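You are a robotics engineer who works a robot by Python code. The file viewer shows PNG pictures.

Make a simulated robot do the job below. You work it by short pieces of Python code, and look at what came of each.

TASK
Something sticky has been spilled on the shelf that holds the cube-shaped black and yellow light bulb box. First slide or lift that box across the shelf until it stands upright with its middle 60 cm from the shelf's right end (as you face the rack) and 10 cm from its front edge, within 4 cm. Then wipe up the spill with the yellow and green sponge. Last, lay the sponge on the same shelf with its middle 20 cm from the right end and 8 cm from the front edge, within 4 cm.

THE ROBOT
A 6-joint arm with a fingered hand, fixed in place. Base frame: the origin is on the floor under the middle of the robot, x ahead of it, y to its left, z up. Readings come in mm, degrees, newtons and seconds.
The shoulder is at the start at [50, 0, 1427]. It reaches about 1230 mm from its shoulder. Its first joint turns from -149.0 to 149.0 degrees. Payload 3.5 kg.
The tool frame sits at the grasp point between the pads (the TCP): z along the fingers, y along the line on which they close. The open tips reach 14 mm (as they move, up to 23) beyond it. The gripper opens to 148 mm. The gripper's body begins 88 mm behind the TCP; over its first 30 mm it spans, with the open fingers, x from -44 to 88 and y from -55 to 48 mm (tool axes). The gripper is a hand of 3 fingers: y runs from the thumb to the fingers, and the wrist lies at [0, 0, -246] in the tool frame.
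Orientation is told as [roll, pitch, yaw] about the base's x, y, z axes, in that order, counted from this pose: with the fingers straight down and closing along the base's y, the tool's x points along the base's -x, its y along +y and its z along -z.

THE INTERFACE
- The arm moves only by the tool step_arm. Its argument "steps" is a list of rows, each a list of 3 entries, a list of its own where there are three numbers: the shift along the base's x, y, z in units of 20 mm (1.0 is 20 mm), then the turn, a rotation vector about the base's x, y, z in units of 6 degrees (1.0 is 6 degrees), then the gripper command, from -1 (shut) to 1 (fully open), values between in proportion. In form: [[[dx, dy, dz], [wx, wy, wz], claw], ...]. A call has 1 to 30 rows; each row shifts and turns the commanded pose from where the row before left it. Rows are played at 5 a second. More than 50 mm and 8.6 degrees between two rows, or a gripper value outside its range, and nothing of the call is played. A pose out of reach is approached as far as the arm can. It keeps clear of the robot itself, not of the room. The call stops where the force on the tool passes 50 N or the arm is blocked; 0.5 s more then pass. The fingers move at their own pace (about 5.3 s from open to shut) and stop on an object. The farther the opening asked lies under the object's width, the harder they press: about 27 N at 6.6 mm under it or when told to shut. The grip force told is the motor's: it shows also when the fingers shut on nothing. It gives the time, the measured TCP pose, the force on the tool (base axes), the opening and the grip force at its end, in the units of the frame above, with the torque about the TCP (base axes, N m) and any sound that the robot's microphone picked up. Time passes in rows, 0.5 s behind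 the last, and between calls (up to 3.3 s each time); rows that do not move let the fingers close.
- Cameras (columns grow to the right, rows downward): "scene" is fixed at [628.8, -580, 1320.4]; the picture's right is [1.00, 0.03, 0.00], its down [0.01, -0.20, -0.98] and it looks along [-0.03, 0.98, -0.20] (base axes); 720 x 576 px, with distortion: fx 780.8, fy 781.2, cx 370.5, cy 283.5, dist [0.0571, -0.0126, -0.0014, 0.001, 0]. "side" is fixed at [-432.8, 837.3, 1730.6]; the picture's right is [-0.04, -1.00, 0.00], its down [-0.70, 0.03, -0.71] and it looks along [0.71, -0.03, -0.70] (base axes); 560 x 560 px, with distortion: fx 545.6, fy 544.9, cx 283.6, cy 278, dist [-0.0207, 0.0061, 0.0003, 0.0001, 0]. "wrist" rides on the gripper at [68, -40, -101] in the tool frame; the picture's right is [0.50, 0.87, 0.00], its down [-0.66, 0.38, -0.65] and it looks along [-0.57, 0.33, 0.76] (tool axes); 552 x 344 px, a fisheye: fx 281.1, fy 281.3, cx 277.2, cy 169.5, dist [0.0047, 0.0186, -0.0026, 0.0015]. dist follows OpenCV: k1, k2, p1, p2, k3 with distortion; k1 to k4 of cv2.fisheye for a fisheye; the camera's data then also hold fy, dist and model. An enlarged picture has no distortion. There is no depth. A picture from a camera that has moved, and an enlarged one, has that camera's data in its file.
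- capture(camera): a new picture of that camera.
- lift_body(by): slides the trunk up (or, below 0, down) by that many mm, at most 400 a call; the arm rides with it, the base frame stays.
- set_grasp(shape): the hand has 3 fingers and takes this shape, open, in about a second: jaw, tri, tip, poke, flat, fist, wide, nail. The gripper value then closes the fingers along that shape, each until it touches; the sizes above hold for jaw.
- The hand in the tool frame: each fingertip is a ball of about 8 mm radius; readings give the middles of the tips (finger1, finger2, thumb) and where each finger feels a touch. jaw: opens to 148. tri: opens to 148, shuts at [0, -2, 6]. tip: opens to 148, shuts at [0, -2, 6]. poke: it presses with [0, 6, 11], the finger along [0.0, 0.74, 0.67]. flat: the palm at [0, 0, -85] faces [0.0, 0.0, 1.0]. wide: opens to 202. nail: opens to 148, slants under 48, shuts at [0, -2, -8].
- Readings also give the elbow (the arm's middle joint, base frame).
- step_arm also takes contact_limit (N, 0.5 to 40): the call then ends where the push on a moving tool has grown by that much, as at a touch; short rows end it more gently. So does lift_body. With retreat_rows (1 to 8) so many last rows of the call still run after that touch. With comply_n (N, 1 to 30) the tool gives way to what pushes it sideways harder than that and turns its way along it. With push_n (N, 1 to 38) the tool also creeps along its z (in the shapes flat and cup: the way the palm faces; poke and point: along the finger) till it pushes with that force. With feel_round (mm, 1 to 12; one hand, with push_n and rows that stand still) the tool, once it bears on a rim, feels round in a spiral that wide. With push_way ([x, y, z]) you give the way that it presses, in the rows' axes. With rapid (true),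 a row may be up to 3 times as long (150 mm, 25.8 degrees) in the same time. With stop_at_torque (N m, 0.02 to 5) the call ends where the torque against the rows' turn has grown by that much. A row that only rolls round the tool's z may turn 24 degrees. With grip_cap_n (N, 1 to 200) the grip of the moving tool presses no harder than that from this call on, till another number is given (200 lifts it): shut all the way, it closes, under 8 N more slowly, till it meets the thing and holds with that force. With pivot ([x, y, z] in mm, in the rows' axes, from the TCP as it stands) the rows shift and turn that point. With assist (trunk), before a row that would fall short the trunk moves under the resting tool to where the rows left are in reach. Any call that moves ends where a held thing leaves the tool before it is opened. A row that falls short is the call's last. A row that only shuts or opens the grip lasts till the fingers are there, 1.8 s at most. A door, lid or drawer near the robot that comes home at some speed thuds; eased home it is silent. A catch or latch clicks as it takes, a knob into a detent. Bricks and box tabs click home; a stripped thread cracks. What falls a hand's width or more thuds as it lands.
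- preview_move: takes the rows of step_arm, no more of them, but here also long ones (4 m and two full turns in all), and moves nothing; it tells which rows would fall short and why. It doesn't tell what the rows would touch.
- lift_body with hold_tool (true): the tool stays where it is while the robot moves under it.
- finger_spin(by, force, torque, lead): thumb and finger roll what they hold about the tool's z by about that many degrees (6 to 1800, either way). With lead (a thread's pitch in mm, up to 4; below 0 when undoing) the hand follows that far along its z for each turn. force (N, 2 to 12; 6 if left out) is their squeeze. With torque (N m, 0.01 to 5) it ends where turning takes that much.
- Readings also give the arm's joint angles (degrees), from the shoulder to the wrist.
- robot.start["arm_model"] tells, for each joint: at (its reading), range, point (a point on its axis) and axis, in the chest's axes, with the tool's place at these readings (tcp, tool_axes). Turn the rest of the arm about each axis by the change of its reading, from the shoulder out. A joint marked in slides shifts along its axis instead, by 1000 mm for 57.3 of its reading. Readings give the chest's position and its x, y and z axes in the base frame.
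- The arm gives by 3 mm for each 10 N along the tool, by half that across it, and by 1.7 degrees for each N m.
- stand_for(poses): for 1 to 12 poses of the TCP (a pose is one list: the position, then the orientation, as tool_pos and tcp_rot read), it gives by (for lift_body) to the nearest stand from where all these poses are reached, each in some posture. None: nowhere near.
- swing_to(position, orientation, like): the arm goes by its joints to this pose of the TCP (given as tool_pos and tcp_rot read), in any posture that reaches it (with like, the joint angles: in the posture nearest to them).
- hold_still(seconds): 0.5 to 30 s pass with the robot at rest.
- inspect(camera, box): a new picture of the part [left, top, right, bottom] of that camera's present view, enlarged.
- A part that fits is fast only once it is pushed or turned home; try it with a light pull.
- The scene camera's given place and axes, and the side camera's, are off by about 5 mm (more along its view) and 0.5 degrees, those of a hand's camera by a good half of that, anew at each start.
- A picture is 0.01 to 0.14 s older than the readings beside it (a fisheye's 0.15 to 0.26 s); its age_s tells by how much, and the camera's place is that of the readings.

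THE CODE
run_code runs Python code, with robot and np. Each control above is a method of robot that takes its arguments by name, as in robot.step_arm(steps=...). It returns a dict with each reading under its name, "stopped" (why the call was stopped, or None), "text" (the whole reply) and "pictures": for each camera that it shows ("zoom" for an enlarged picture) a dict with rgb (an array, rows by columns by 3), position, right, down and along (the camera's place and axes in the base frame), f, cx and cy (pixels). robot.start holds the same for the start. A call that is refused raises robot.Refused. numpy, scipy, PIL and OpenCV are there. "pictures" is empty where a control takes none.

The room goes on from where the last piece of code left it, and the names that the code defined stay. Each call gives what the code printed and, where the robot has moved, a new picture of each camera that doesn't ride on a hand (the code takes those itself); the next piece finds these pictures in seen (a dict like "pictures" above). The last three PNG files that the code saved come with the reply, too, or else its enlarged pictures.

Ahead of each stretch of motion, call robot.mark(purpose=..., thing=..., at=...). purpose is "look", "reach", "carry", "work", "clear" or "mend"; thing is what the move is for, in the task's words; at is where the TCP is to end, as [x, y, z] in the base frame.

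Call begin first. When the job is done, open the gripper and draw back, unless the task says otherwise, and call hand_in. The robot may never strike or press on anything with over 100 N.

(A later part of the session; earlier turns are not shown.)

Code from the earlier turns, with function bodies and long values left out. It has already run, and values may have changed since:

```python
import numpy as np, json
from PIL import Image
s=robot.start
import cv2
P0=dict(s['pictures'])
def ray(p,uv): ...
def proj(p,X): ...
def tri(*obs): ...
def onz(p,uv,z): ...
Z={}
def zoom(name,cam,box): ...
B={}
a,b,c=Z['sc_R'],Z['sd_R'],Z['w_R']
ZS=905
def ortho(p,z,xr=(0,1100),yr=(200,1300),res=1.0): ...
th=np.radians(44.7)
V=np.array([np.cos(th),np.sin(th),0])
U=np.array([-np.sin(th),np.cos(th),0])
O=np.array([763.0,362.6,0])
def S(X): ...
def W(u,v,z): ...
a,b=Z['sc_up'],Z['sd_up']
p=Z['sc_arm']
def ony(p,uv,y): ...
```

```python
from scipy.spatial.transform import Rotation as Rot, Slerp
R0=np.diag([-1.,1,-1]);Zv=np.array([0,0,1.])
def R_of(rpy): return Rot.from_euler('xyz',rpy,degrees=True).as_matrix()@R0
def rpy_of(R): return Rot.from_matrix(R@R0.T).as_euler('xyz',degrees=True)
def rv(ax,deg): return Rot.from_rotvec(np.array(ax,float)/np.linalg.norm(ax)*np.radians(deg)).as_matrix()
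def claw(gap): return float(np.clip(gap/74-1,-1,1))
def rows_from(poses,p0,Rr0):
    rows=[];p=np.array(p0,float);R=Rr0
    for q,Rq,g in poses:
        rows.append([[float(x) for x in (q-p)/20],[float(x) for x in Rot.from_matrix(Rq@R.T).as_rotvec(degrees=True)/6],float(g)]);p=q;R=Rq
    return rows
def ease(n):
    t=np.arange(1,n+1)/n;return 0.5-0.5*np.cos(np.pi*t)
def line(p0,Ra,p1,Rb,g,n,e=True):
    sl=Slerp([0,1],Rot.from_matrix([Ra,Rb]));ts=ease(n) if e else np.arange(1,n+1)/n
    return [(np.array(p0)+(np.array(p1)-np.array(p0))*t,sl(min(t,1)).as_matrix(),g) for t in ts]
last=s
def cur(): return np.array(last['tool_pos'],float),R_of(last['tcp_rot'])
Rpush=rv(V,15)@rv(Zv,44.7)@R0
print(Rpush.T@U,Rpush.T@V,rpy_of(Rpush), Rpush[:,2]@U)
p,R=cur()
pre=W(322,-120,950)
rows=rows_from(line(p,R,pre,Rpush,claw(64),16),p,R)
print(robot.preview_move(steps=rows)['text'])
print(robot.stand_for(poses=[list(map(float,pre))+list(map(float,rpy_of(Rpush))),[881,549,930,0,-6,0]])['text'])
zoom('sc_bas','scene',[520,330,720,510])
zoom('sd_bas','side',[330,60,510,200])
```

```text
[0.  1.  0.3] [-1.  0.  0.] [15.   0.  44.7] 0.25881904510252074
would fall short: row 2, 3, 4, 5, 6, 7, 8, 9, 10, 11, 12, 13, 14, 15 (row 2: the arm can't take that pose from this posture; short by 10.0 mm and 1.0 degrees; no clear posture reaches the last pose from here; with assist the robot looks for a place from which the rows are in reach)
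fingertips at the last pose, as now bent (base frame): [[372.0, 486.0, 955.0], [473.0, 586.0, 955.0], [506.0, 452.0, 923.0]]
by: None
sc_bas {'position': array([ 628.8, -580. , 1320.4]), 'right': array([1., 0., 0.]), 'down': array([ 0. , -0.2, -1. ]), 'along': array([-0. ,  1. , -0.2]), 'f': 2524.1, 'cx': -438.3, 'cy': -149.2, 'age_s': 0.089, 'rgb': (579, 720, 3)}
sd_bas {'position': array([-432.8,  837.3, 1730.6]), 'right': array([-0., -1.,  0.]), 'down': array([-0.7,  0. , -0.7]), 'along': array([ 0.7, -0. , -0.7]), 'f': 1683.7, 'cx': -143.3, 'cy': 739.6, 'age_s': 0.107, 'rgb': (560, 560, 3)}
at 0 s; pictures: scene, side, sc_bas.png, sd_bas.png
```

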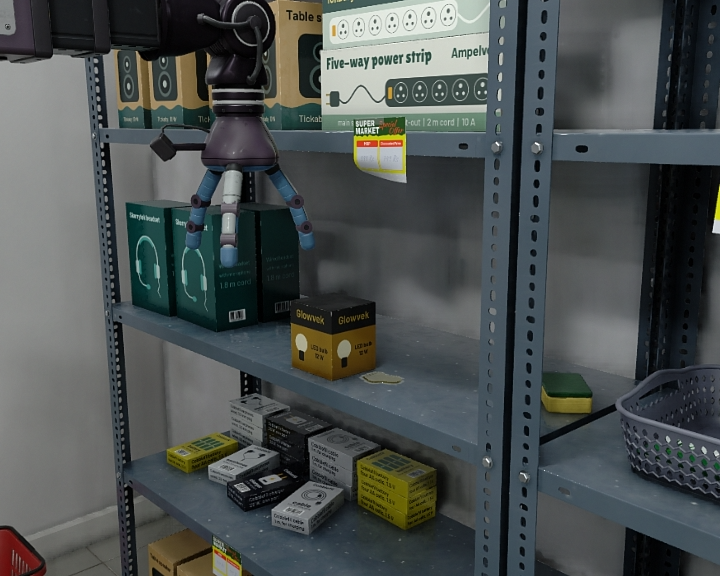

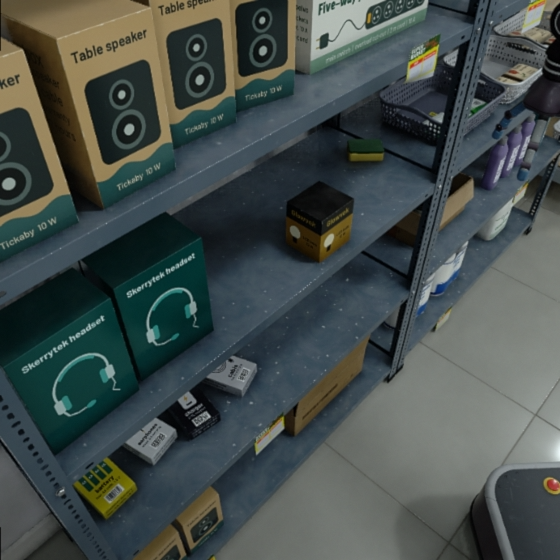

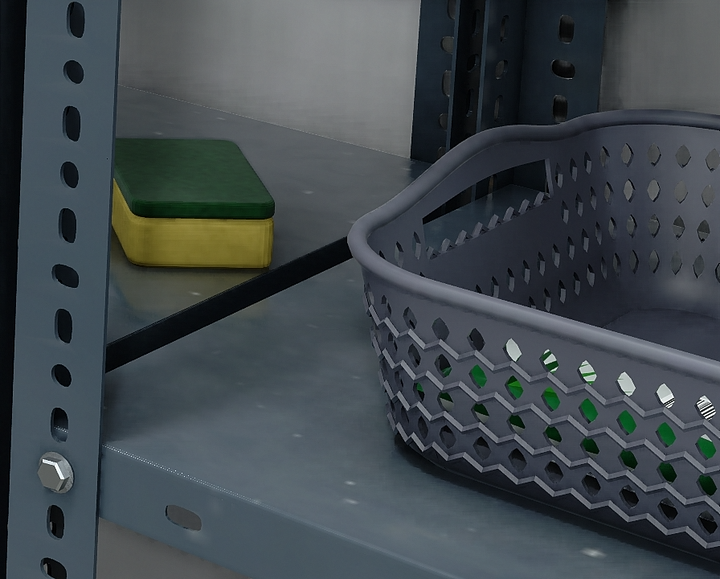

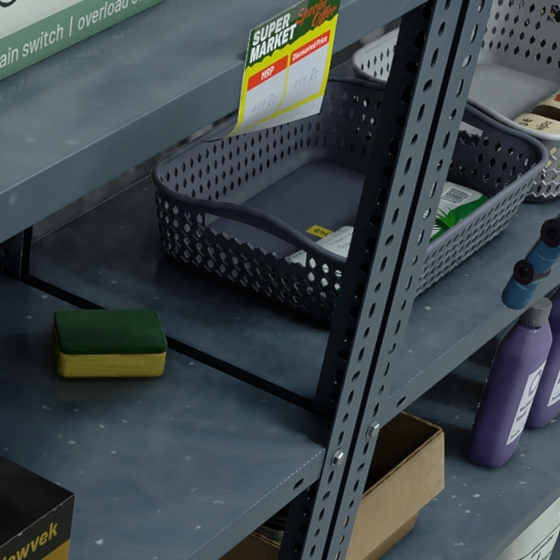

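```python
def pv(rows):
    r=robot.preview_move(steps=rows);print(r['text']);print();return r
for dz in [-0.1,-0.25,-0.5,-1,-2,-5,0.25,0.5,1]:
    print('dz',dz*20);r=pv([[[0,0,dz],[0,0,0],1]])
print(r)
pv([[[2,2,0],[0,0,0],1]])
pv([[[0,0,0],[0,0,5],1]])
pv([[[0,0,0],[2,0,0],1]])
pv([[[0,0,0],[5,0,0],1]])
print(robot.stand_for(poses=[list(map(float,pre))+list(map(float,rpy_of(Rpush)))])['text'])
print(robot.stand_for(poses=[[881,549,930,0,-6,0]])['text'])
print(robot.stand_for(poses=[[881,549,930,0,0,0]])['text'])
print(robot.stand_for(poses=[[881,549,930,0,-20,0]])['text'])
print(robot.stand_for(poses=[[600,666,930,0,0,0]])['text'])
```

```text
dz -2.0
every row is in reach
fingertips at the last pose, as now bent (base frame): [[373.0, 371.0, 1174.0], [515.0, 371.0, 1174.0], [444.0, 248.0, 1174.0]]

dz -5.0
would fall short: row 1 (row 1: the arm can't take that pose from this posture; short by 5.0 mm and 0.0 degrees; no clear posture reaches the last pose from here; with assist the robot looks for a place from which the rows are in reach)
fingertips at the last pose, as now bent (base frame): [[373.0, 371.0, 1171.0], [515.0, 371.0, 1171.0], [444.0, 248.0, 1171.0]]

dz -10.0
would fall short: row 1 (row 1: the arm can't take that pose from this posture; short by 10.0 mm and 0.0 degrees; no clear posture reaches the last pose from here; with assist the robot looks for a place from which the rows are in reach)
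fingertips at the last pose, as now bent (base frame): [[373.0, 371.0, 1166.0], [515.0, 371.0, 1166.0], [444.0, 248.0, 1166.0]]

dz -20
would fall short: row 1 (row 1: the arm can't take that pose from this posture; short by 20.0 mm and 0.0 degrees; no clear posture reaches the last pose from here; with assist the robot looks for a place from which the rows are in reach)
fingertips at the last pose, as now bent (base frame): [[373.0, 371.0, 1156.0], [515.0, 371.0, 1156.0], [444.0, 248.0, 1156.0]]

dz -40
would fall short: row 1 (row 1: the arm can't take that pose from this posture; short by 39.0 mm and 0.0 degrees; no clear posture reaches the last pose from here; with assist the robot looks for a place from which the rows are in reach)
fingertips at the last pose, as now bent (base frame): [[373.0, 371.0, 1136.0], [515.0, 371.0, 1136.0], [444.0, 248.0, 1136.0]]

dz -100
would fall short: row 1 (row 1: the arm can't take that pose from this posture; short by 99.0 mm and 0.0 degrees; the last pose is in reach with the trunk moved by -100.0 mm; with assist the robot looks for a place from which the rows are in reach)
fingertips at the last pose, as now bent (base frame): [[373.0, 371.0, 1076.0], [515.0, 371.0, 1076.0], [444.0, 248.0, 1076.0]]

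dz 5.0
would fall short: row 1 (row 1: the arm can't take that pose from this posture; short by 5.0 mm and 0.0 degrees; no clear posture reaches the last pose from here; with assist the robot looks for a place from which the rows are in reach)
fingertips at the last pose, as now bent (base frame): [[373.0, 371.0, 1181.0], [515.0, 371.0, 1181.0], [444.0, 248.0, 1181.0]]

dz 10.0
would fall short: row 1 (row 1: the arm can't take that pose from this posture; short by 10.0 mm and 0.0 degrees; no clear posture reaches the last pose from here; with assist the robot looks for a place from which the rows are in reach)
fingertips at the last pose, as now bent (base frame): [[373.0, 371.0, 1186.0], [515.0, 371.0, 1186.0], [444.0, 248.0, 1186.0]]

dz 20
would fall short: row 1 (row 1: the arm can't take that pose from this posture; short by 20.0 mm and 0.0 degrees; no clear posture reaches the last pose from here; with assist the robot looks for a place from which the rows are in reach)
fingertips at the last pose, as now bent (base frame): [[373.0, 371.0, 1196.0], [515.0, 371.0, 1196.0], [444.0, 248.0, 1196.0]]

{'stopped': None, 'text': "would fall short: row 1 (row 1: the arm can't take that pose from this posture; short by 20.0 mm and 0.0 degrees; no clear posture reaches the last pose from here; with assist the robot looks for a place from which the rows are in reach)\nfingertips at the last pose, as now bent (base frame): [[373.0, 371.0, 1196.0], [515.0, 371.0, 1196.0], [444.0, 248.0, 1196.0]]", 'would fall short': "row 1 (row 1: the arm can't take that pose from this posture; short by 20.0 mm and 0.0 degrees; no clear posture reaches the last pose from here; with assist the robot looks for a place from which the rows are in reach)", 'fingertips at the last pose, as now bent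 (base frame)': [[373.0, 371.0, 1196.0], [515.0, 371.0, 1196.0], [444.0, 248.0, 1196.0]], 'pictures': {}}
every row is in reach
fingertips at the last pose, as now bent (base frame): [[413.0, 411.0, 1176.0], [555.0, 411.0, 1176.0], [484.0, 288.0, 1176.0]]

every row is in reach
fingertips at the last pose, as now bent (base frame): [[362.0, 330.0, 1176.0], [485.0, 401.0, 1176.0], [485.0, 259.0, 1176.0]]

would fall short: row 1 (row 1: the arm can't take that pose from this posture; short by 1.0 mm and 6.0 degrees; no clear posture reaches the last pose from here; it does with the tool turned by [-15.0, 0.0, 0.0] degrees about the base axes; with assist the robot looks for a place from which the rows are in reach)
fingertips at the last pose, as now bent (base frame): [[373.0, 371.0, 1184.0], [515.0, 371.0, 1184.0], [444.0, 251.0, 1159.0]]

would fall short: row 1 (row 1: the arm can't take that pose from this posture; short by 2.0 mm and 23.0 degrees; no clear posture reaches the last pose from here; it does with the tool turned by [-30.0, 0.0, 0.0] degrees about the base axes; with assist the robot looks for a place from which the rows are in reach)
fingertips at the last pose, as now bent (base frame): [[373.0, 369.0, 1197.0], [515.0, 369.0, 1197.0], [444.0, 262.0, 1135.0]]

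by: None
by: None
by: None
by: None
by: None
at 0 s; pictures: scene, side
```

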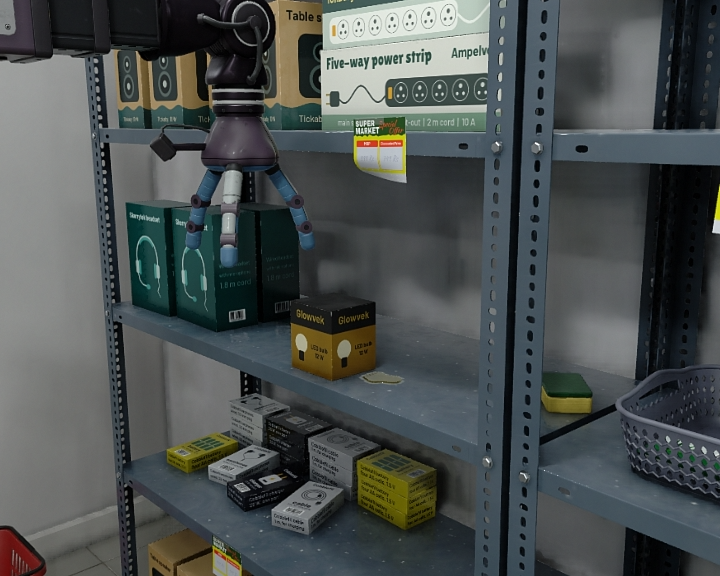

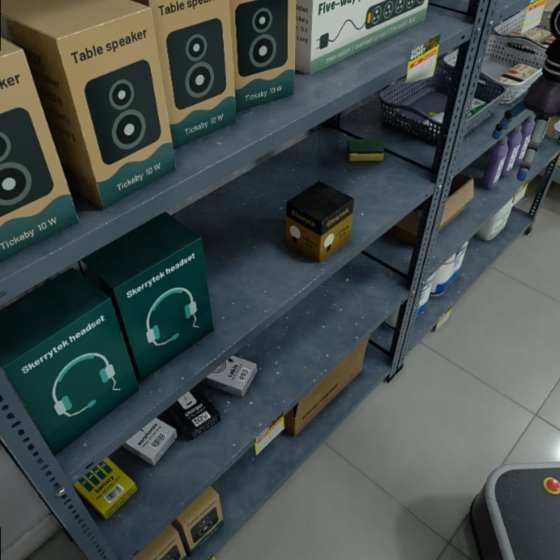

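```python
def show(r):
    global last
    last=r
    p,R=cur()
    print('stopped',r['stopped'],'| t',r['time'],'| pos',r['tool_pos'],'S',S(p),'rot',r['tcp_rot'],'| wrist S',S(p-246*R[:,2]))
    print(r['text'])
robot.mark(purpose='reach',thing='black and yellow light bulb box',at=[443.8,330.6,951.0])
r=robot.lift_body(by=-230);show(r)
zoom('sc_arm','scene',[0,110,360,460])
zoom('sd_arm','side',[400,60,560,260])
w=robot.capture(camera='wrist')['pictures']['wrist'];W1=w
Image.fromarray(w['rgb']).resize((1104,688),Image.LANCZOS).save('w.png')
```

```text
stopped None | t 3.0 | pos [443.7, 330.5, 951.1] S [ 201.8 -249.5  951.1] rot [0.0, -0.1, 0.0] | wrist S [ 202.1 -249.8 1197.1]
time: 3.0
tool_pos: [443.7, 330.5, 951.1]
tcp_rot: [0.0, -0.1, 0.0]
contact_force: [0.0, 0.2, 0.2]
ft_torque: [0.0, -0.01, 0.01]
finger_gap: 147.9
grip_force: 0.1
shape: jaw
fingertips: [[71.0, 41.3, 6.4], [-70.6, 41.0, 5.9], [0.0, -82.6, 5.7]]
joint angles: [-40.0, 0.0, 2.1, 2.1, 0.0, -90.0, -50.0]
elbow: [366.6, 267.1, 1196.5]
trunk travel left (down, up): [-712.0, 258.0]
chest position: [0.1, 0.5, 1197.2]
chest axes: [[1.0, 0.0, 0.0], [0.0, 1.0, -0.0001], [0.0, 0.0001, 1.0]]
sc_arm {'position': array([ 628.8, -580. , 1320.4]), 'right': array([1., 0., 0.]), 'down': array([ 0. , -0.2, -1. ]), 'along': array([-0. ,  1. , -0.2]), 'f': 1295.0, 'cx': 609.9, 'cy': 286.4, 'age_s': 0.1, 'rgb': (579, 720, 3)}
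sd_arm {'position': array([-432.8,  837.3, 1730.6]), 'right': array([-0., -1.,  0.]), 'down': array([-0.7,  0. , -0.7]), 'along': array([ 0.7, -0. , -0.7]), 'f': 1512.3, 'cx': -233.0, 'cy': 609.9, 'age_s': 0.086, 'rgb': (560, 560, 3)}
at 3 s; pictures: scene, side, sc_arm.png, sd_arm.png, w.png
```

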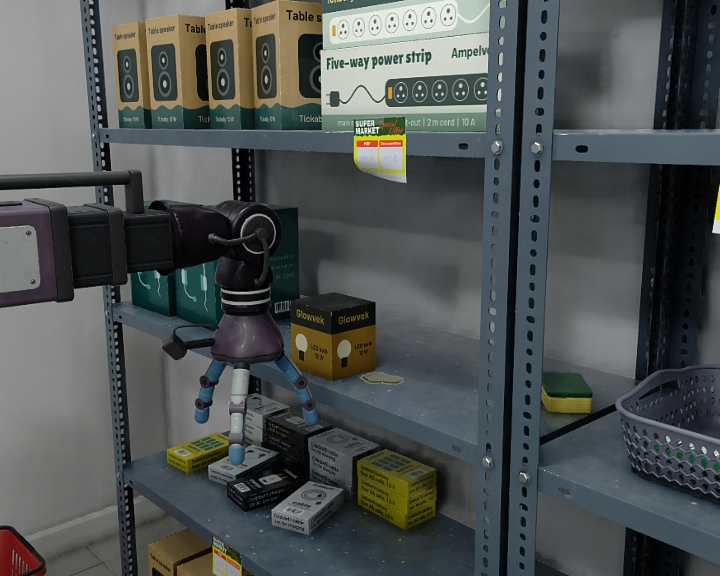

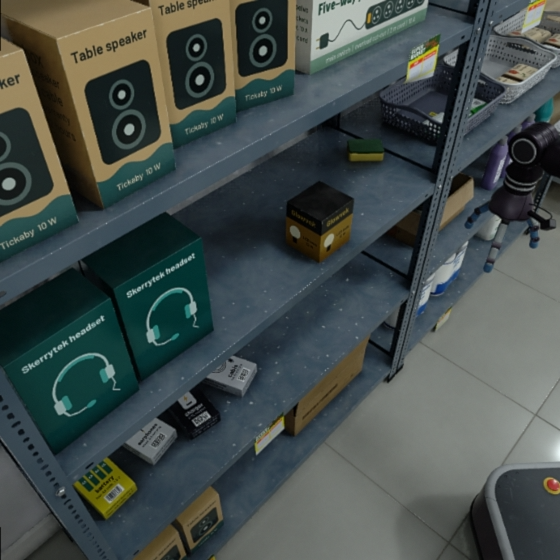

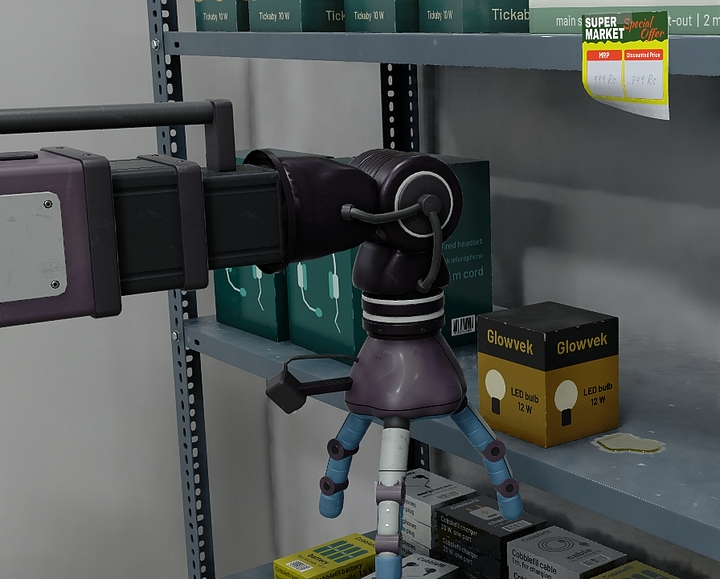

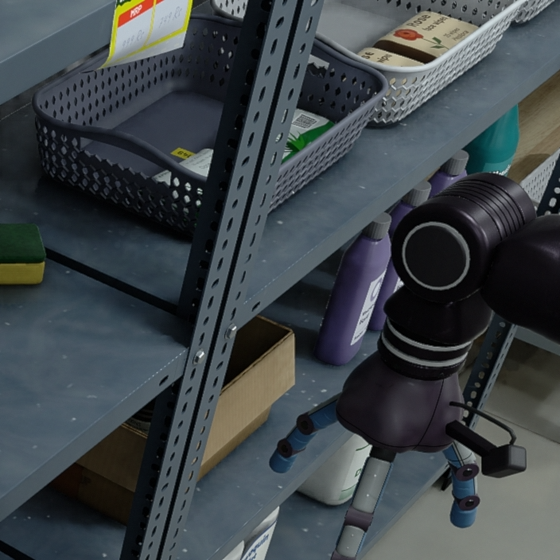

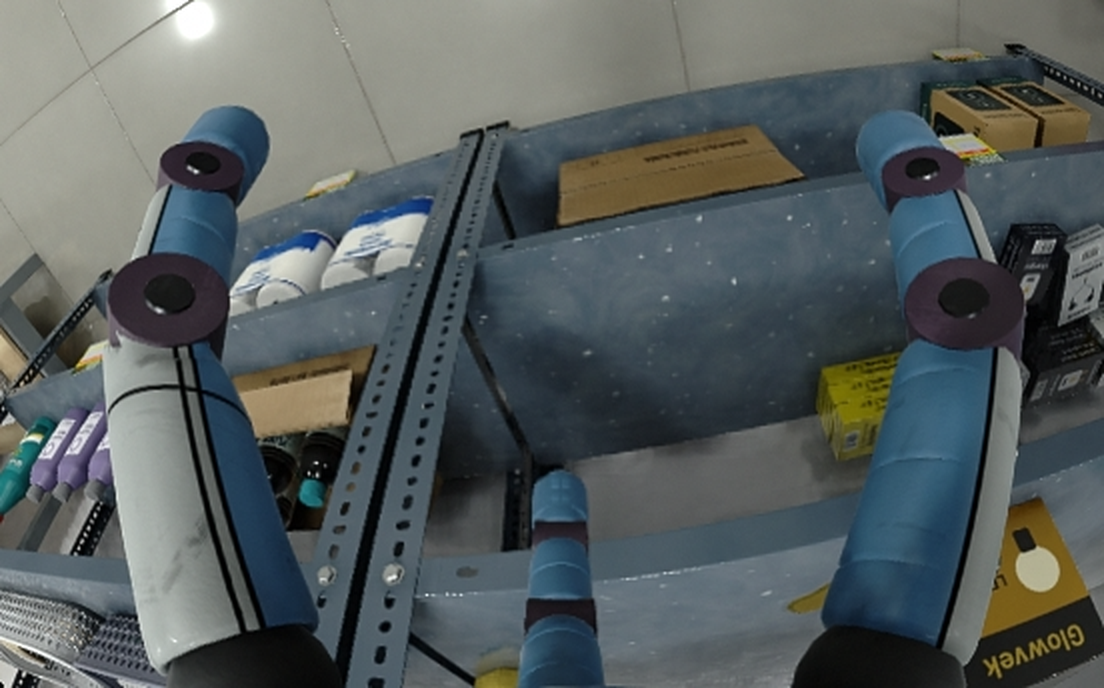

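```python
p=Z['sc_arm']
Wc=np.array([443.5,330.5,1197.1]);Ad=np.array([np.cos(np.radians(40)),np.sin(np.radians(40)),0]);Ln=np.cross(Zv,Ad)
def onarm(p,uv,off=0):
    o,d=ray(p,uv);t=((Wc+off*Ln-o)@Ln)/(d@Ln);X=o+t*d-Wc;return np.array([X@Ad,X@Ln,X[2]])
print(proj(p,[Wc,Wc-40*Ln,Wc-50*Ln,Wc+40*Ln]), proj(Z['sd_arm'],[Wc,Wc+40*Ln,Wc-40*Ln]))
for n,u,off in [('rod post top',(222,100),0),('rod top',(100,105),0),('rod bot',(100,128),0),('ring top',(262,149),0),('ring bot',(270,273),0),('wrist top',(405,152),0),('wrist front',(461,200),-36),('hub',(430,203),-48),('inner top near',(240,176),-33),('inner bot near',(240,265),-33),('collar top',(195,163),-41),('collar bot',(195,290),-41)]: print(n,onarm(p,u,off))
pp,R=cur()
print('tips',[proj(p,pp+R@np.array(t)) for t in last['fingertips']])
print('tips',[proj(Z['sd_arm'],pp+R@np.array(t)) for t in last['fingertips']])
print('tips',[proj(W1,pp+R@np.array(t))*2 for t in last['fingertips']])
zoom('w_R1','wrist',[140,230,280,344])
zoom('w_box1','wrist',[380,220,552,344])
```

```text
[[394.3 198.6]
 [422.6 204.7]
 [430.  206.3]
 [367.8 192.8]] [[471.  236.9]
 [439.5 258.5]
 [501.3 216.1]]
rod post top [-122.1    0.    74. ]
rod top [-198.8    0.    73.8]
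rod bot [-199.8   -0.    59.9]
ring top [-96.9   0.   41. ]
ring bot [-95.9   0.  -42.6]
wrist top [ 9.8  0.  32.6]
wrist front [ 33.3 -36.    0. ]
hub [  1.2 -48.    1.9]
inner top near [-126.4  -33.    28.3]
inner bot near [-129.7  -33.   -28.3]
collar top [-157.5  -41.    39.2]
collar bot [-162.6  -41.   -39.1]
tips [array([[325.8, 510.9]]), array([[505.6, 512.4]]), array([[383.1, 577.6]])]
tips [array([[342.1, 584.5]]), array([[289. , 464.5]]), array([[469.8, 517.2]])]
tips [array([[872.9, 150.1]]), array([[554.2, 488.7]]), array([[231.3, 149.5]])]
w_R1 {'position': array([ 374.9,  291.2, 1053.5]), 'right': array([-0.5,  0.9, -0. ]), 'down': array([0.7, 0.4, 0.7]), 'along': array([ 0.6,  0.3, -0.8]), 'f': 882.3, 'cx': 541.8, 'cy': -165.0, 'age_s': 0.196, 'rgb': (552, 552, 3)}
w_box1 {'position': array([ 374.9,  291.2, 1053.5]), 'right': array([-0.5,  0.9, -0. ]), 'down': array([0.7, 0.4, 0.7]), 'along': array([ 0.6,  0.3, -0.8]), 'f': 282.4, 'cx': -53.8, 'cy': -53.8, 'age_s': 0.196, 'rgb': (552, 552, 3)}
at 3 s; pictures: w_R1.png, w_box1.png
```

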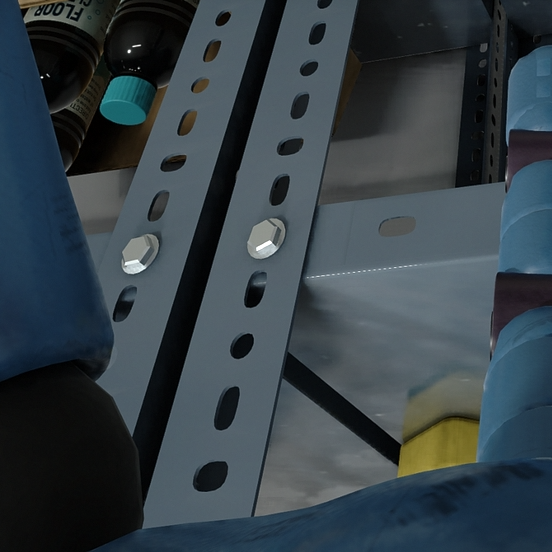

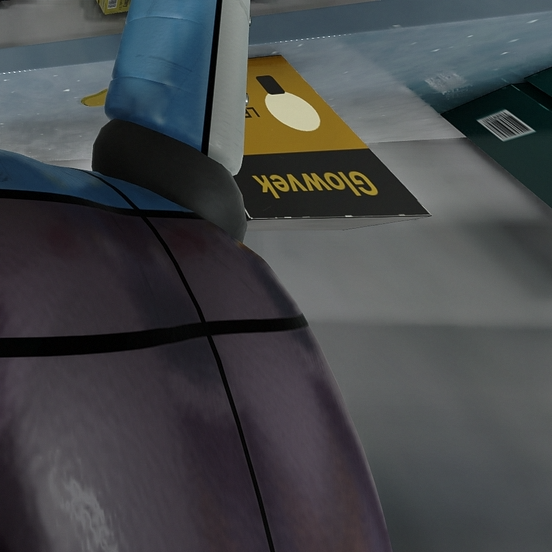

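```python
X,e=tri((Z['sc_up'],(88,346)),(Z['sd_up'],(80,421)));print('tag curl',S(X),e)
pre=W(322,-70,950)
robot.mark(purpose='reach',thing='black and yellow light bulb box',at=[float(x) for x in pre])
r=robot.set_grasp(shape='flat');show(r)
p,R=cur()
rows=rows_from(line(p,R,pre,Rpush,1,10),p,R)
r=robot.step_arm(steps=rows);show(r)
zoom('sc_arm','scene',[200,130,480,410])
zoom('sd_arm','side',[270,70,490,290])
w=robot.capture(camera='wrist')['pictures']['wrist'];W2=w
Image.fromarray(w['rgb']).resize((1104,688),Image.LANCZOS).save('w.png')
```

```text
tag curl [ 285.8   14.7 1255.5] [0.7, 0.7]
stopped None | t 3.9 | pos [443.6, 330.5, 951.3] S [ 201.8 -249.6  951.3] rot [0.0, -0.1, 0.0] | wrist S [ 202.1 -249.9 1197.3]
time: 3.9
tool_pos: [443.6, 330.5, 951.3]
tcp_rot: [0.0, -0.1, 0.0]
contact_force: [0.9, -1.0, 0.0]
ft_torque: [-0.01, 0.01, 0.01]
finger_gap: 0.0
grip_force: 0.1
shape: flat
fingertips: [[16.0, 14.6, 15.7], [-17.9, 10.3, 16.4], [-0.1, 28.9, -6.3]]
joint angles: [-40.0, 0.0, 2.1, 2.1, 0.0, -90.0, -50.0]
elbow: [366.6, 267.1, 1196.5]
trunk travel left (down, up): [-712.0, 258.0]
chest position: [0.0, 0.5, 1197.4]
chest axes: [[1.0, 0.0, 0.0], [0.0, 1.0, -0.0001], [0.0, 0.0001, 1.0]]
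stopped None | t 5.6 | pos [465.8, 437.1, 953.1] S [ 262.  -158.8  953.1] rot [7.6, 1.7, 22.4] | wrist S [ 229.2 -164.5 1196.8]
time: 5.6
tool_pos: [465.8, 437.1, 953.1]
tcp_rot: [7.6, 1.7, 22.4]
contact_force: [-0.4, -0.2, 0.4]
ft_torque: [0.01, -0.01, 0.02]
finger_gap: 0.0
grip_force: 0.0
shape: flat
fingertips: [[11.5, 12.2, 14.9], [-14.8, 8.3, 14.8], [0.4, 33.9, -10.4]]
joint angles: [-43.3, 0.0, 4.5, 4.5, 7.6, -88.9, -69.0]
elbow: [411.8, 340.6, 1199.0]
out of reach, approached as far as the arm can: row 6 (row 6: the arm can't take that pose from this posture; short by 33.0 mm and 7.0 degrees)
joints allow a turn about the tool's z of: [240.0, -100.0]
trunk travel left (down, up): [-712.0, 258.0]
chest position: [0.0, 0.5, 1197.4]
chest axes: [[1.0, 0.0, 0.0001], [0.0, 1.0, -0.0001], [-0.0001, 0.0001, 1.0]]
sc_arm {'position': array([ 628.8, -580. , 1320.4]), 'right': array([1., 0., 0.]), 'down': array([ 0. , -0.2, -1. ]), 'along': array([-0. ,  1. , -0.2]), 'f': 1617.4, 'cx': 422.8, 'cy': 316.8, 'age_s': 0.088, 'rgb': (579, 720, 3)}
sd_arm {'position': array([-432.8,  837.3, 1730.6]), 'right': array([-0., -1.,  0.]), 'down': array([-0.7,  0. , -0.7]), 'along': array([ 0.7, -0. , -0.7]), 'f': 1379.2, 'cx': 34.8, 'cy': 529.5, 'age_s': 0.107, 'rgb': (560, 560, 3)}
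at 6 s; pictures: scene, side, sc_arm.png, sd_arm.png, w.png
```

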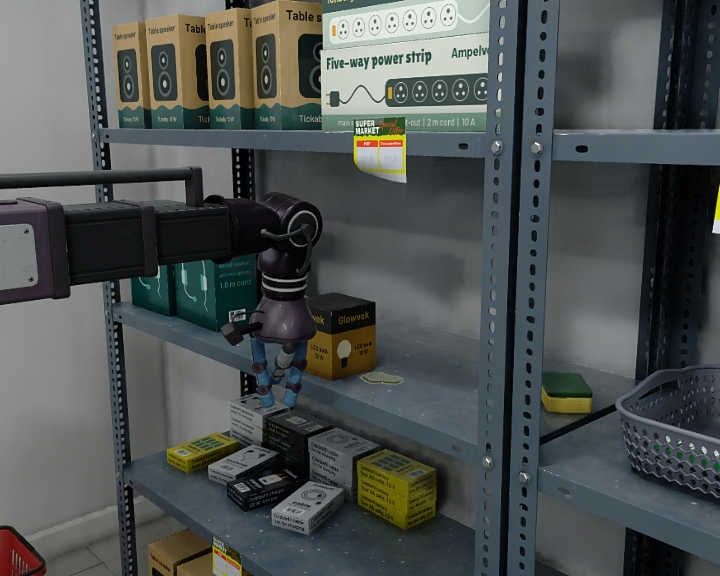

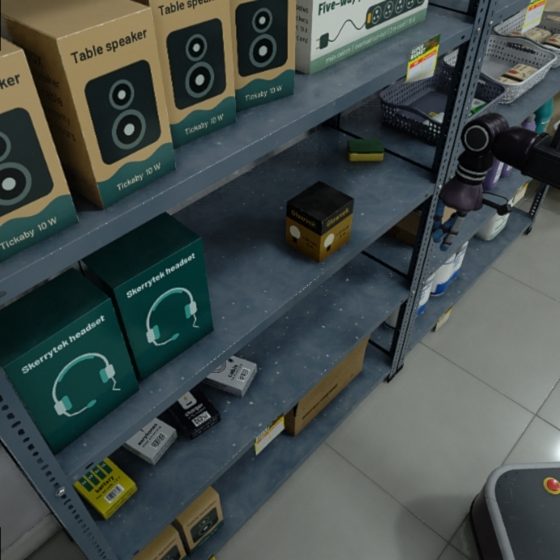

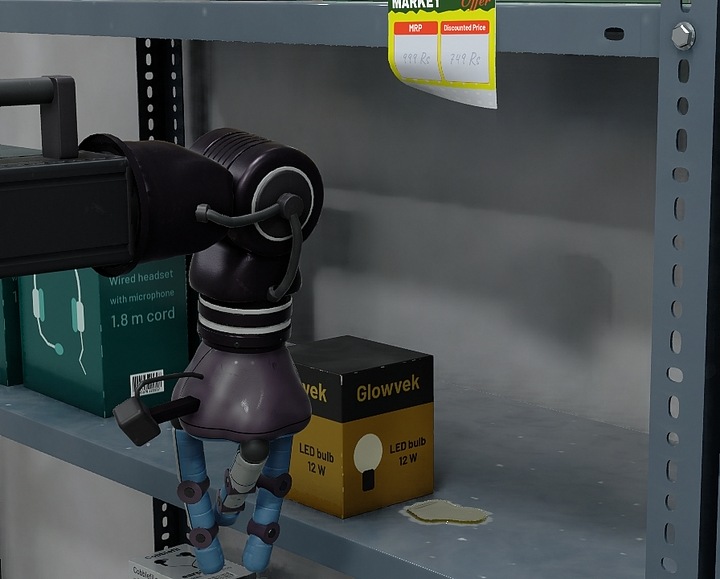

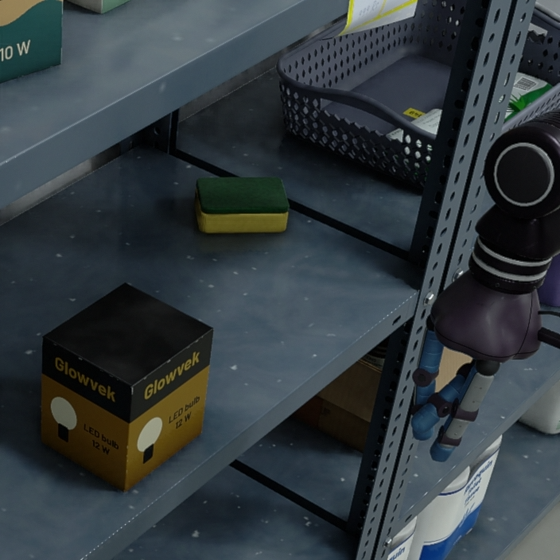

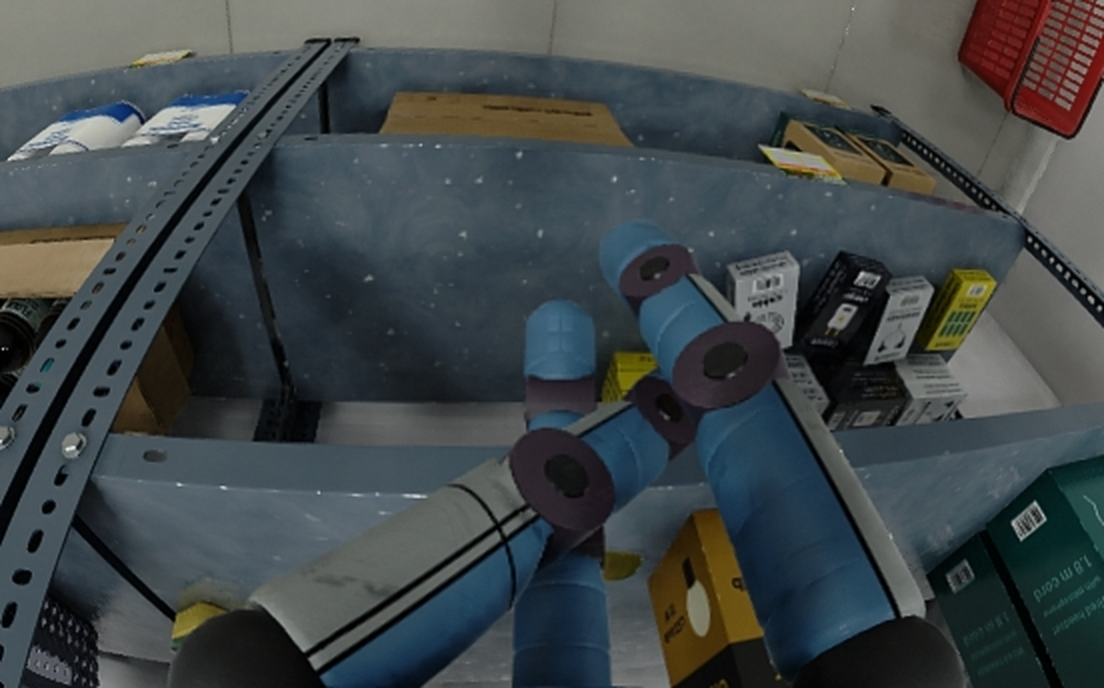

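```python
L=245.7
def wrist(): 
    p,R=cur();return p-L*R[:,2]
def lev(poses,zw=None):
    if zw is None: zw=wrist()[2]
    return [(np.array([q[0],q[1],zw+L*R[2,2]]),R,g) for q,R,g in poses]
def go(poses,check=True,**kw):
    p,R=cur();rows=rows_from(lev(poses),p,R)
    if check:
        t=robot.preview_move(steps=rows)['text']
        if not t.startswith('every'): print(t);return None
    r=robot.step_arm(steps=rows,**kw);show(r);return r
def wpic(name='w'):
    w=robot.capture(camera='wrist')['pictures']['wrist'];Z[name]=w
    Image.fromarray(w['rgb']).resize((1104,688),Image.LANCZOS).save(name+'.png');return w
pre=W(312,-60,948)
robot.mark(purpose='reach',thing='black and yellow light bulb box',at=[float(x) for x in pre])
r=robot.set_grasp(shape='jaw');last=r
r=robot.lift_body(by=-11);last=r
p,R=cur()
go(line(p,R,pre,Rpush,claw(66),12))
zoom('sc_arm','scene',[200,130,480,410])
zoom('sd_arm','side',[270,70,490,290])
wpic()
```

```text
stopped None | t 10.1 | pos [500.0, 542.8, 949.0] S [313.1 -60.2 949. ] rot [15.2, -0.2, 44.9] | wrist S [ 248.6  -60.8 1186.4]
time: 10.1
tool_pos: [500.0, 542.8, 949.0]
tcp_rot: [15.2, -0.2, 44.9]
contact_force: [0.2, 0.5, -0.5]
ft_torque: [0.03, 0.07, -0.02]
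finger_gap: 66.1
grip_force: 0.0
shape: jaw
fingertips: [[35.0, 21.3, 5.6], [-34.6, 21.0, 5.4], [0.7, -41.4, 5.8]]
joint angles: [-45.0, 0.0, 7.5, 7.5, 15.2, -89.8, -90.0]
elbow: [471.9, 427.8, 1186.3]
joints allow a turn about the tool's z of: [260.0, -80.0]
trunk travel left (down, up): [-701.0, 269.0]
chest position: [-0.4, 0.4, 1185.9]
chest axes: [[1.0, 0.0, 0.0], [0.0, 1.0, -0.0002], [0.0, 0.0002, 1.0]]
sc_arm {'position': array([ 628.8, -580. , 1320.4]), 'right': array([1., 0., 0.]), 'down': array([ 0. , -0.2, -1. ]), 'along': array([-0. ,  1. , -0.2]), 'f': 1617.4, 'cx': 422.8, 'cy': 316.8, 'age_s': 0.099, 'rgb': (579, 720, 3)}
sd_arm {'position': array([-432.8,  837.3, 1730.6]), 'right': array([-0., -1.,  0.]), 'down': array([-0.7,  0. , -0.7]), 'along': array([ 0.7, -0. , -0.7]), 'f': 1379.2, 'cx': 34.8, 'cy': 529.5, 'age_s': 0.084, 'rgb': (560, 560, 3)}
at 10 s; pictures: scene, side, sc_arm.png, sd_arm.png, w.png
```

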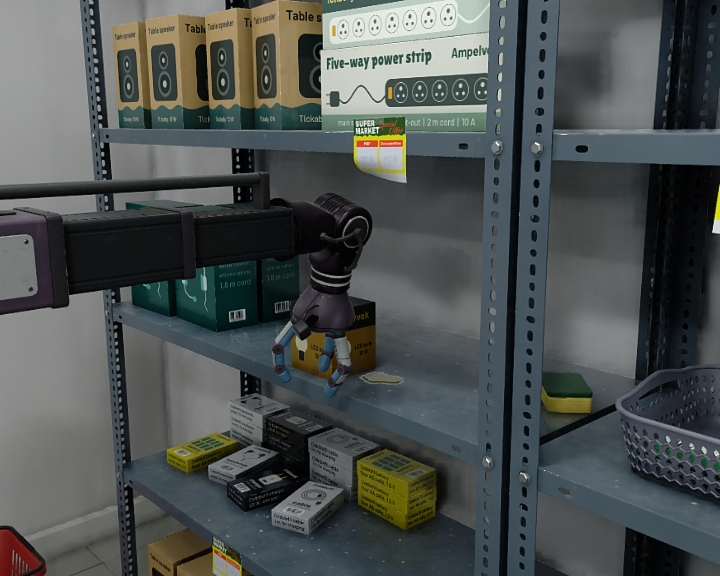

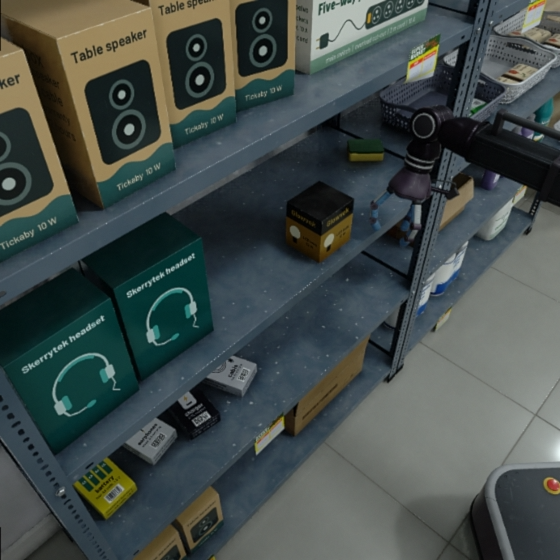

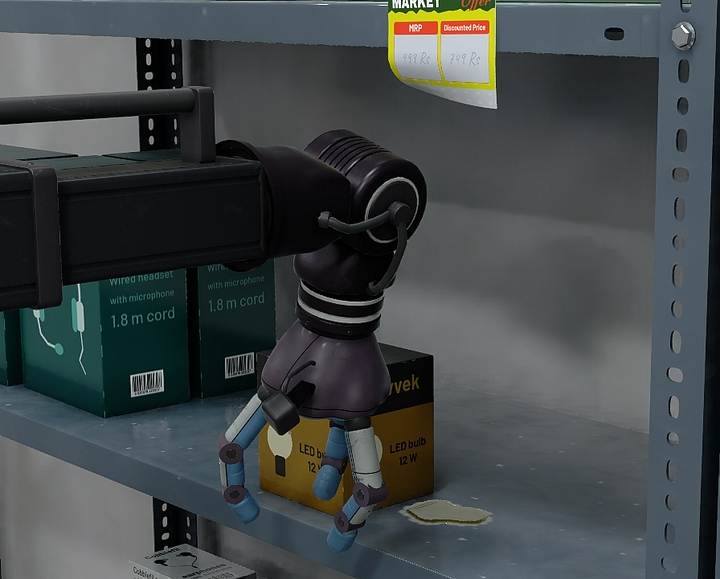

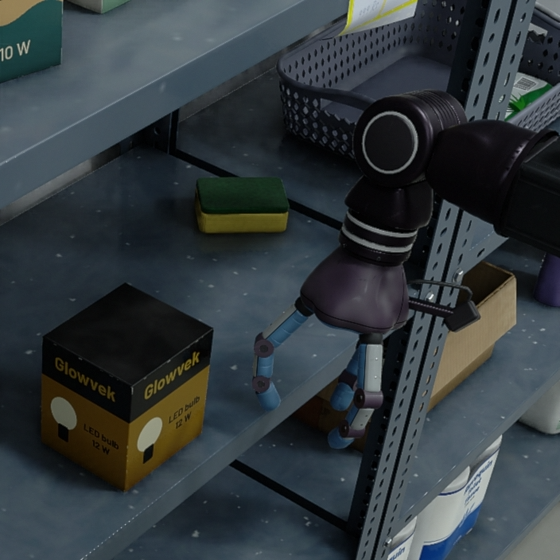

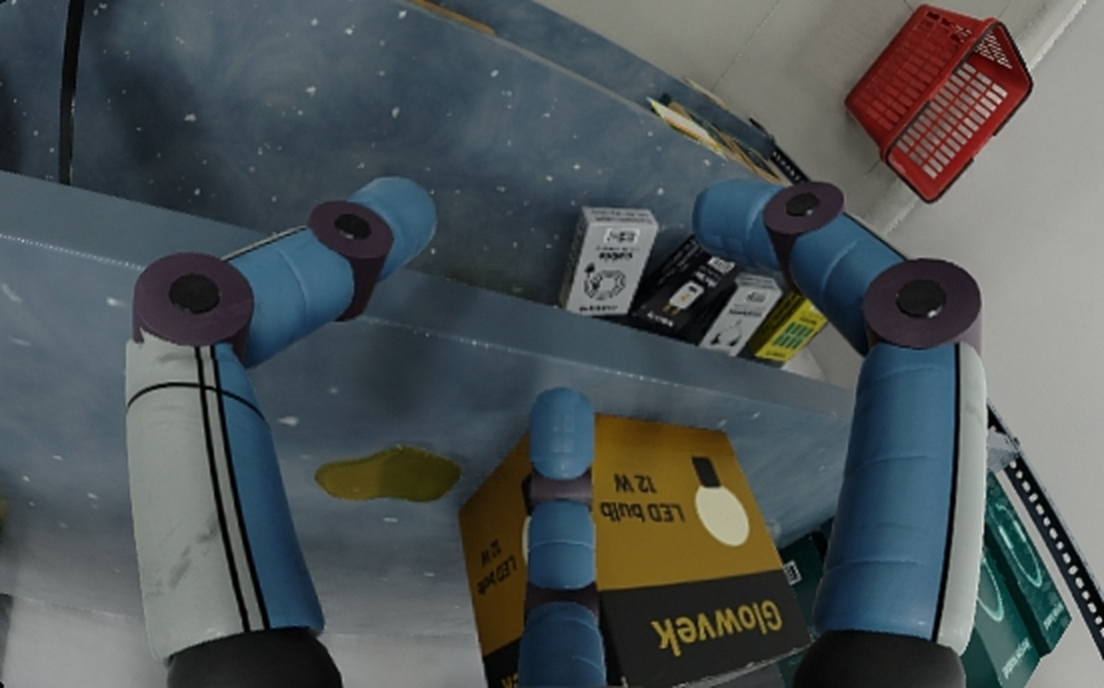

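```python
def fing(pic,uv,pp,R,rad=np.array([0.866,0.5,0]),off=-10):
    o,d=ray(pic,uv);o=R.T@(o-pp);d=R.T@d
    n=np.cross([0,0,1],rad);t=(off-o@n)/(d@n);X=o+t*d;return np.array([X@rad,X[2]])
pp,R=cur()
print('gap66',[fing(Z['w'],np.array(u)/2,pp,R) for u in [(921,298),(802,205),(979,298),(842,200)]])
print('scene',[fing(Z['sc_arm'],u,pp,R) for u in [(233,453),(235,494)]],fing(Z['sc_arm'],(249,513),pp,R,off=0),fing(Z['sc_arm'],(268,395),pp,R,off=0))
print('open',[fing(W1,np.array(u)/2,np.array([443.7,330.5,951.1]),R_of([0,-0.1,0])) for u in [(964,298),(923,168)]])
print('tips scene',[proj(Z['sc_arm'],pp+R@np.array(t)) for t in last['fingertips']])
print('tips side',[proj(Z['sd_arm'],pp+R@np.array(t)) for t in last['fingertips']])
w=Z['w']
print('box in wrist',[(k,proj(w,v[0])*2) for k,v in B.items()])
zoom('w_near','wrist',[130,150,410,344])
```

```text
gap66 [array([ 62.7, -49.1]), array([ 56.1, -17.4]), array([ 69.8, -53.4]), array([ 62.7, -20.9])]
scene [array([ 56. , -46.9]), array([ 50.2, -13.9])] [36.2  7.2] [ 35.9 -89.1]
open [array([ 68.9, -52.4]), array([ 80.2, -21.7])]
tips scene [array([[242.6, 510.1]]), array([[317.5, 489.8]]), array([[333. , 541.6]])]
tips side [array([[344.3, 438.4]]), array([[278.6, 403. ]]), array([[347. , 403.3]])]
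box in wrist [('FLt', array([[796.7, 638.2]])), ('FLb', array([[710.4, 432.7]])), ('FRt', array([[621.5, 690.3]])), ('FRb', array([[544. , 408.3]])), ('BRt', array([[495.3, 731.3]])), ('BRb', array([[457.1, 510.3]])), ('BLt', array([[664.6, 693.7]]))]
w_near {'position': array([ 497.8,  448.4, 1037. ]), 'right': array([-0.9,  0.2,  0.2]), 'down': array([0.3, 0.6, 0.7]), 'along': array([ 0. ,  0.8, -0.6]), 'f': 438.3, 'cx': 292.9, 'cy': 118.8, 'age_s': 0.194, 'rgb': (552, 552, 3)}
at 10 s; pictures: w_near.png
```

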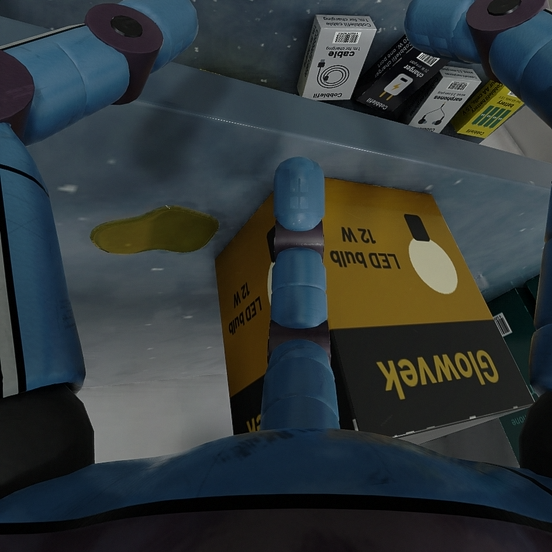

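```python
from scipy.optimize import least_squares
zoom('sc_t','scene',[255,290,395,402])
zoom('sd_t','side',[345,95,500,250])
zoom('w_R2','wrist',[0,0,200,200])
POSE3=cur();TIPS3=np.array(last['fingertips'])
pp,R=POSE3
print('tips scene',[proj(Z['sc_t'],pp+R@np.array(t)) for t in last['fingertips']])
print('tips side',[proj(Z['sd_t'],pp+R@np.array(t)) for t in last['fingertips']])
print('tips wrist',[proj(Z['w'],pp+R@np.array(t))*2 for t in last['fingertips']])
```

```text
sc_t {'position': array([ 628.8, -580. , 1320.4]), 'right': array([1., 0., 0.]), 'down': array([ 0. , -0.2, -1. ]), 'along': array([-0. ,  1. , -0.2]), 'f': 4018.5, 'cx': 594.0, 'cy': -32.2, 'age_s': 0.099, 'rgb': (579, 720, 3)}
sd_t {'position': array([-432.8,  837.3, 1730.6]), 'right': array([-0., -1.,  0.]), 'down': array([-0.7,  0. , -0.7]), 'along': array([ 0.7, -0. , -0.7]), 'f': 1956.1, 'cx': -220.2, 'cy': 660.4, 'age_s': 0.084, 'rgb': (560, 560, 3)}
w_R2 {'position': array([ 497.8,  448.4, 1037. ]), 'right': array([-0.9,  0.2,  0.2]), 'down': array([0.3, 0.6, 0.7]), 'along': array([ 0. ,  0.8, -0.6]), 'f': 375.0, 'cx': 657.7, 'cy': 446.8, 'age_s': 0.194, 'rgb': (552, 552, 3)}
tips scene [array([[146.4, 448.2]]), array([[332.5, 397.7]]), array([[370.8, 526.2]])]
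tips side [array([[218.8, 531.2]]), array([[125.6, 481. ]]), array([[222.6, 481.4]])]
tips wrist [array([[717.2, 222.5]]), array([[558.7, 407.8]]), array([[395.9, 215.4]])]
at 10 s; pictures: sc_t.png, sd_t.png, w_R2.png
```

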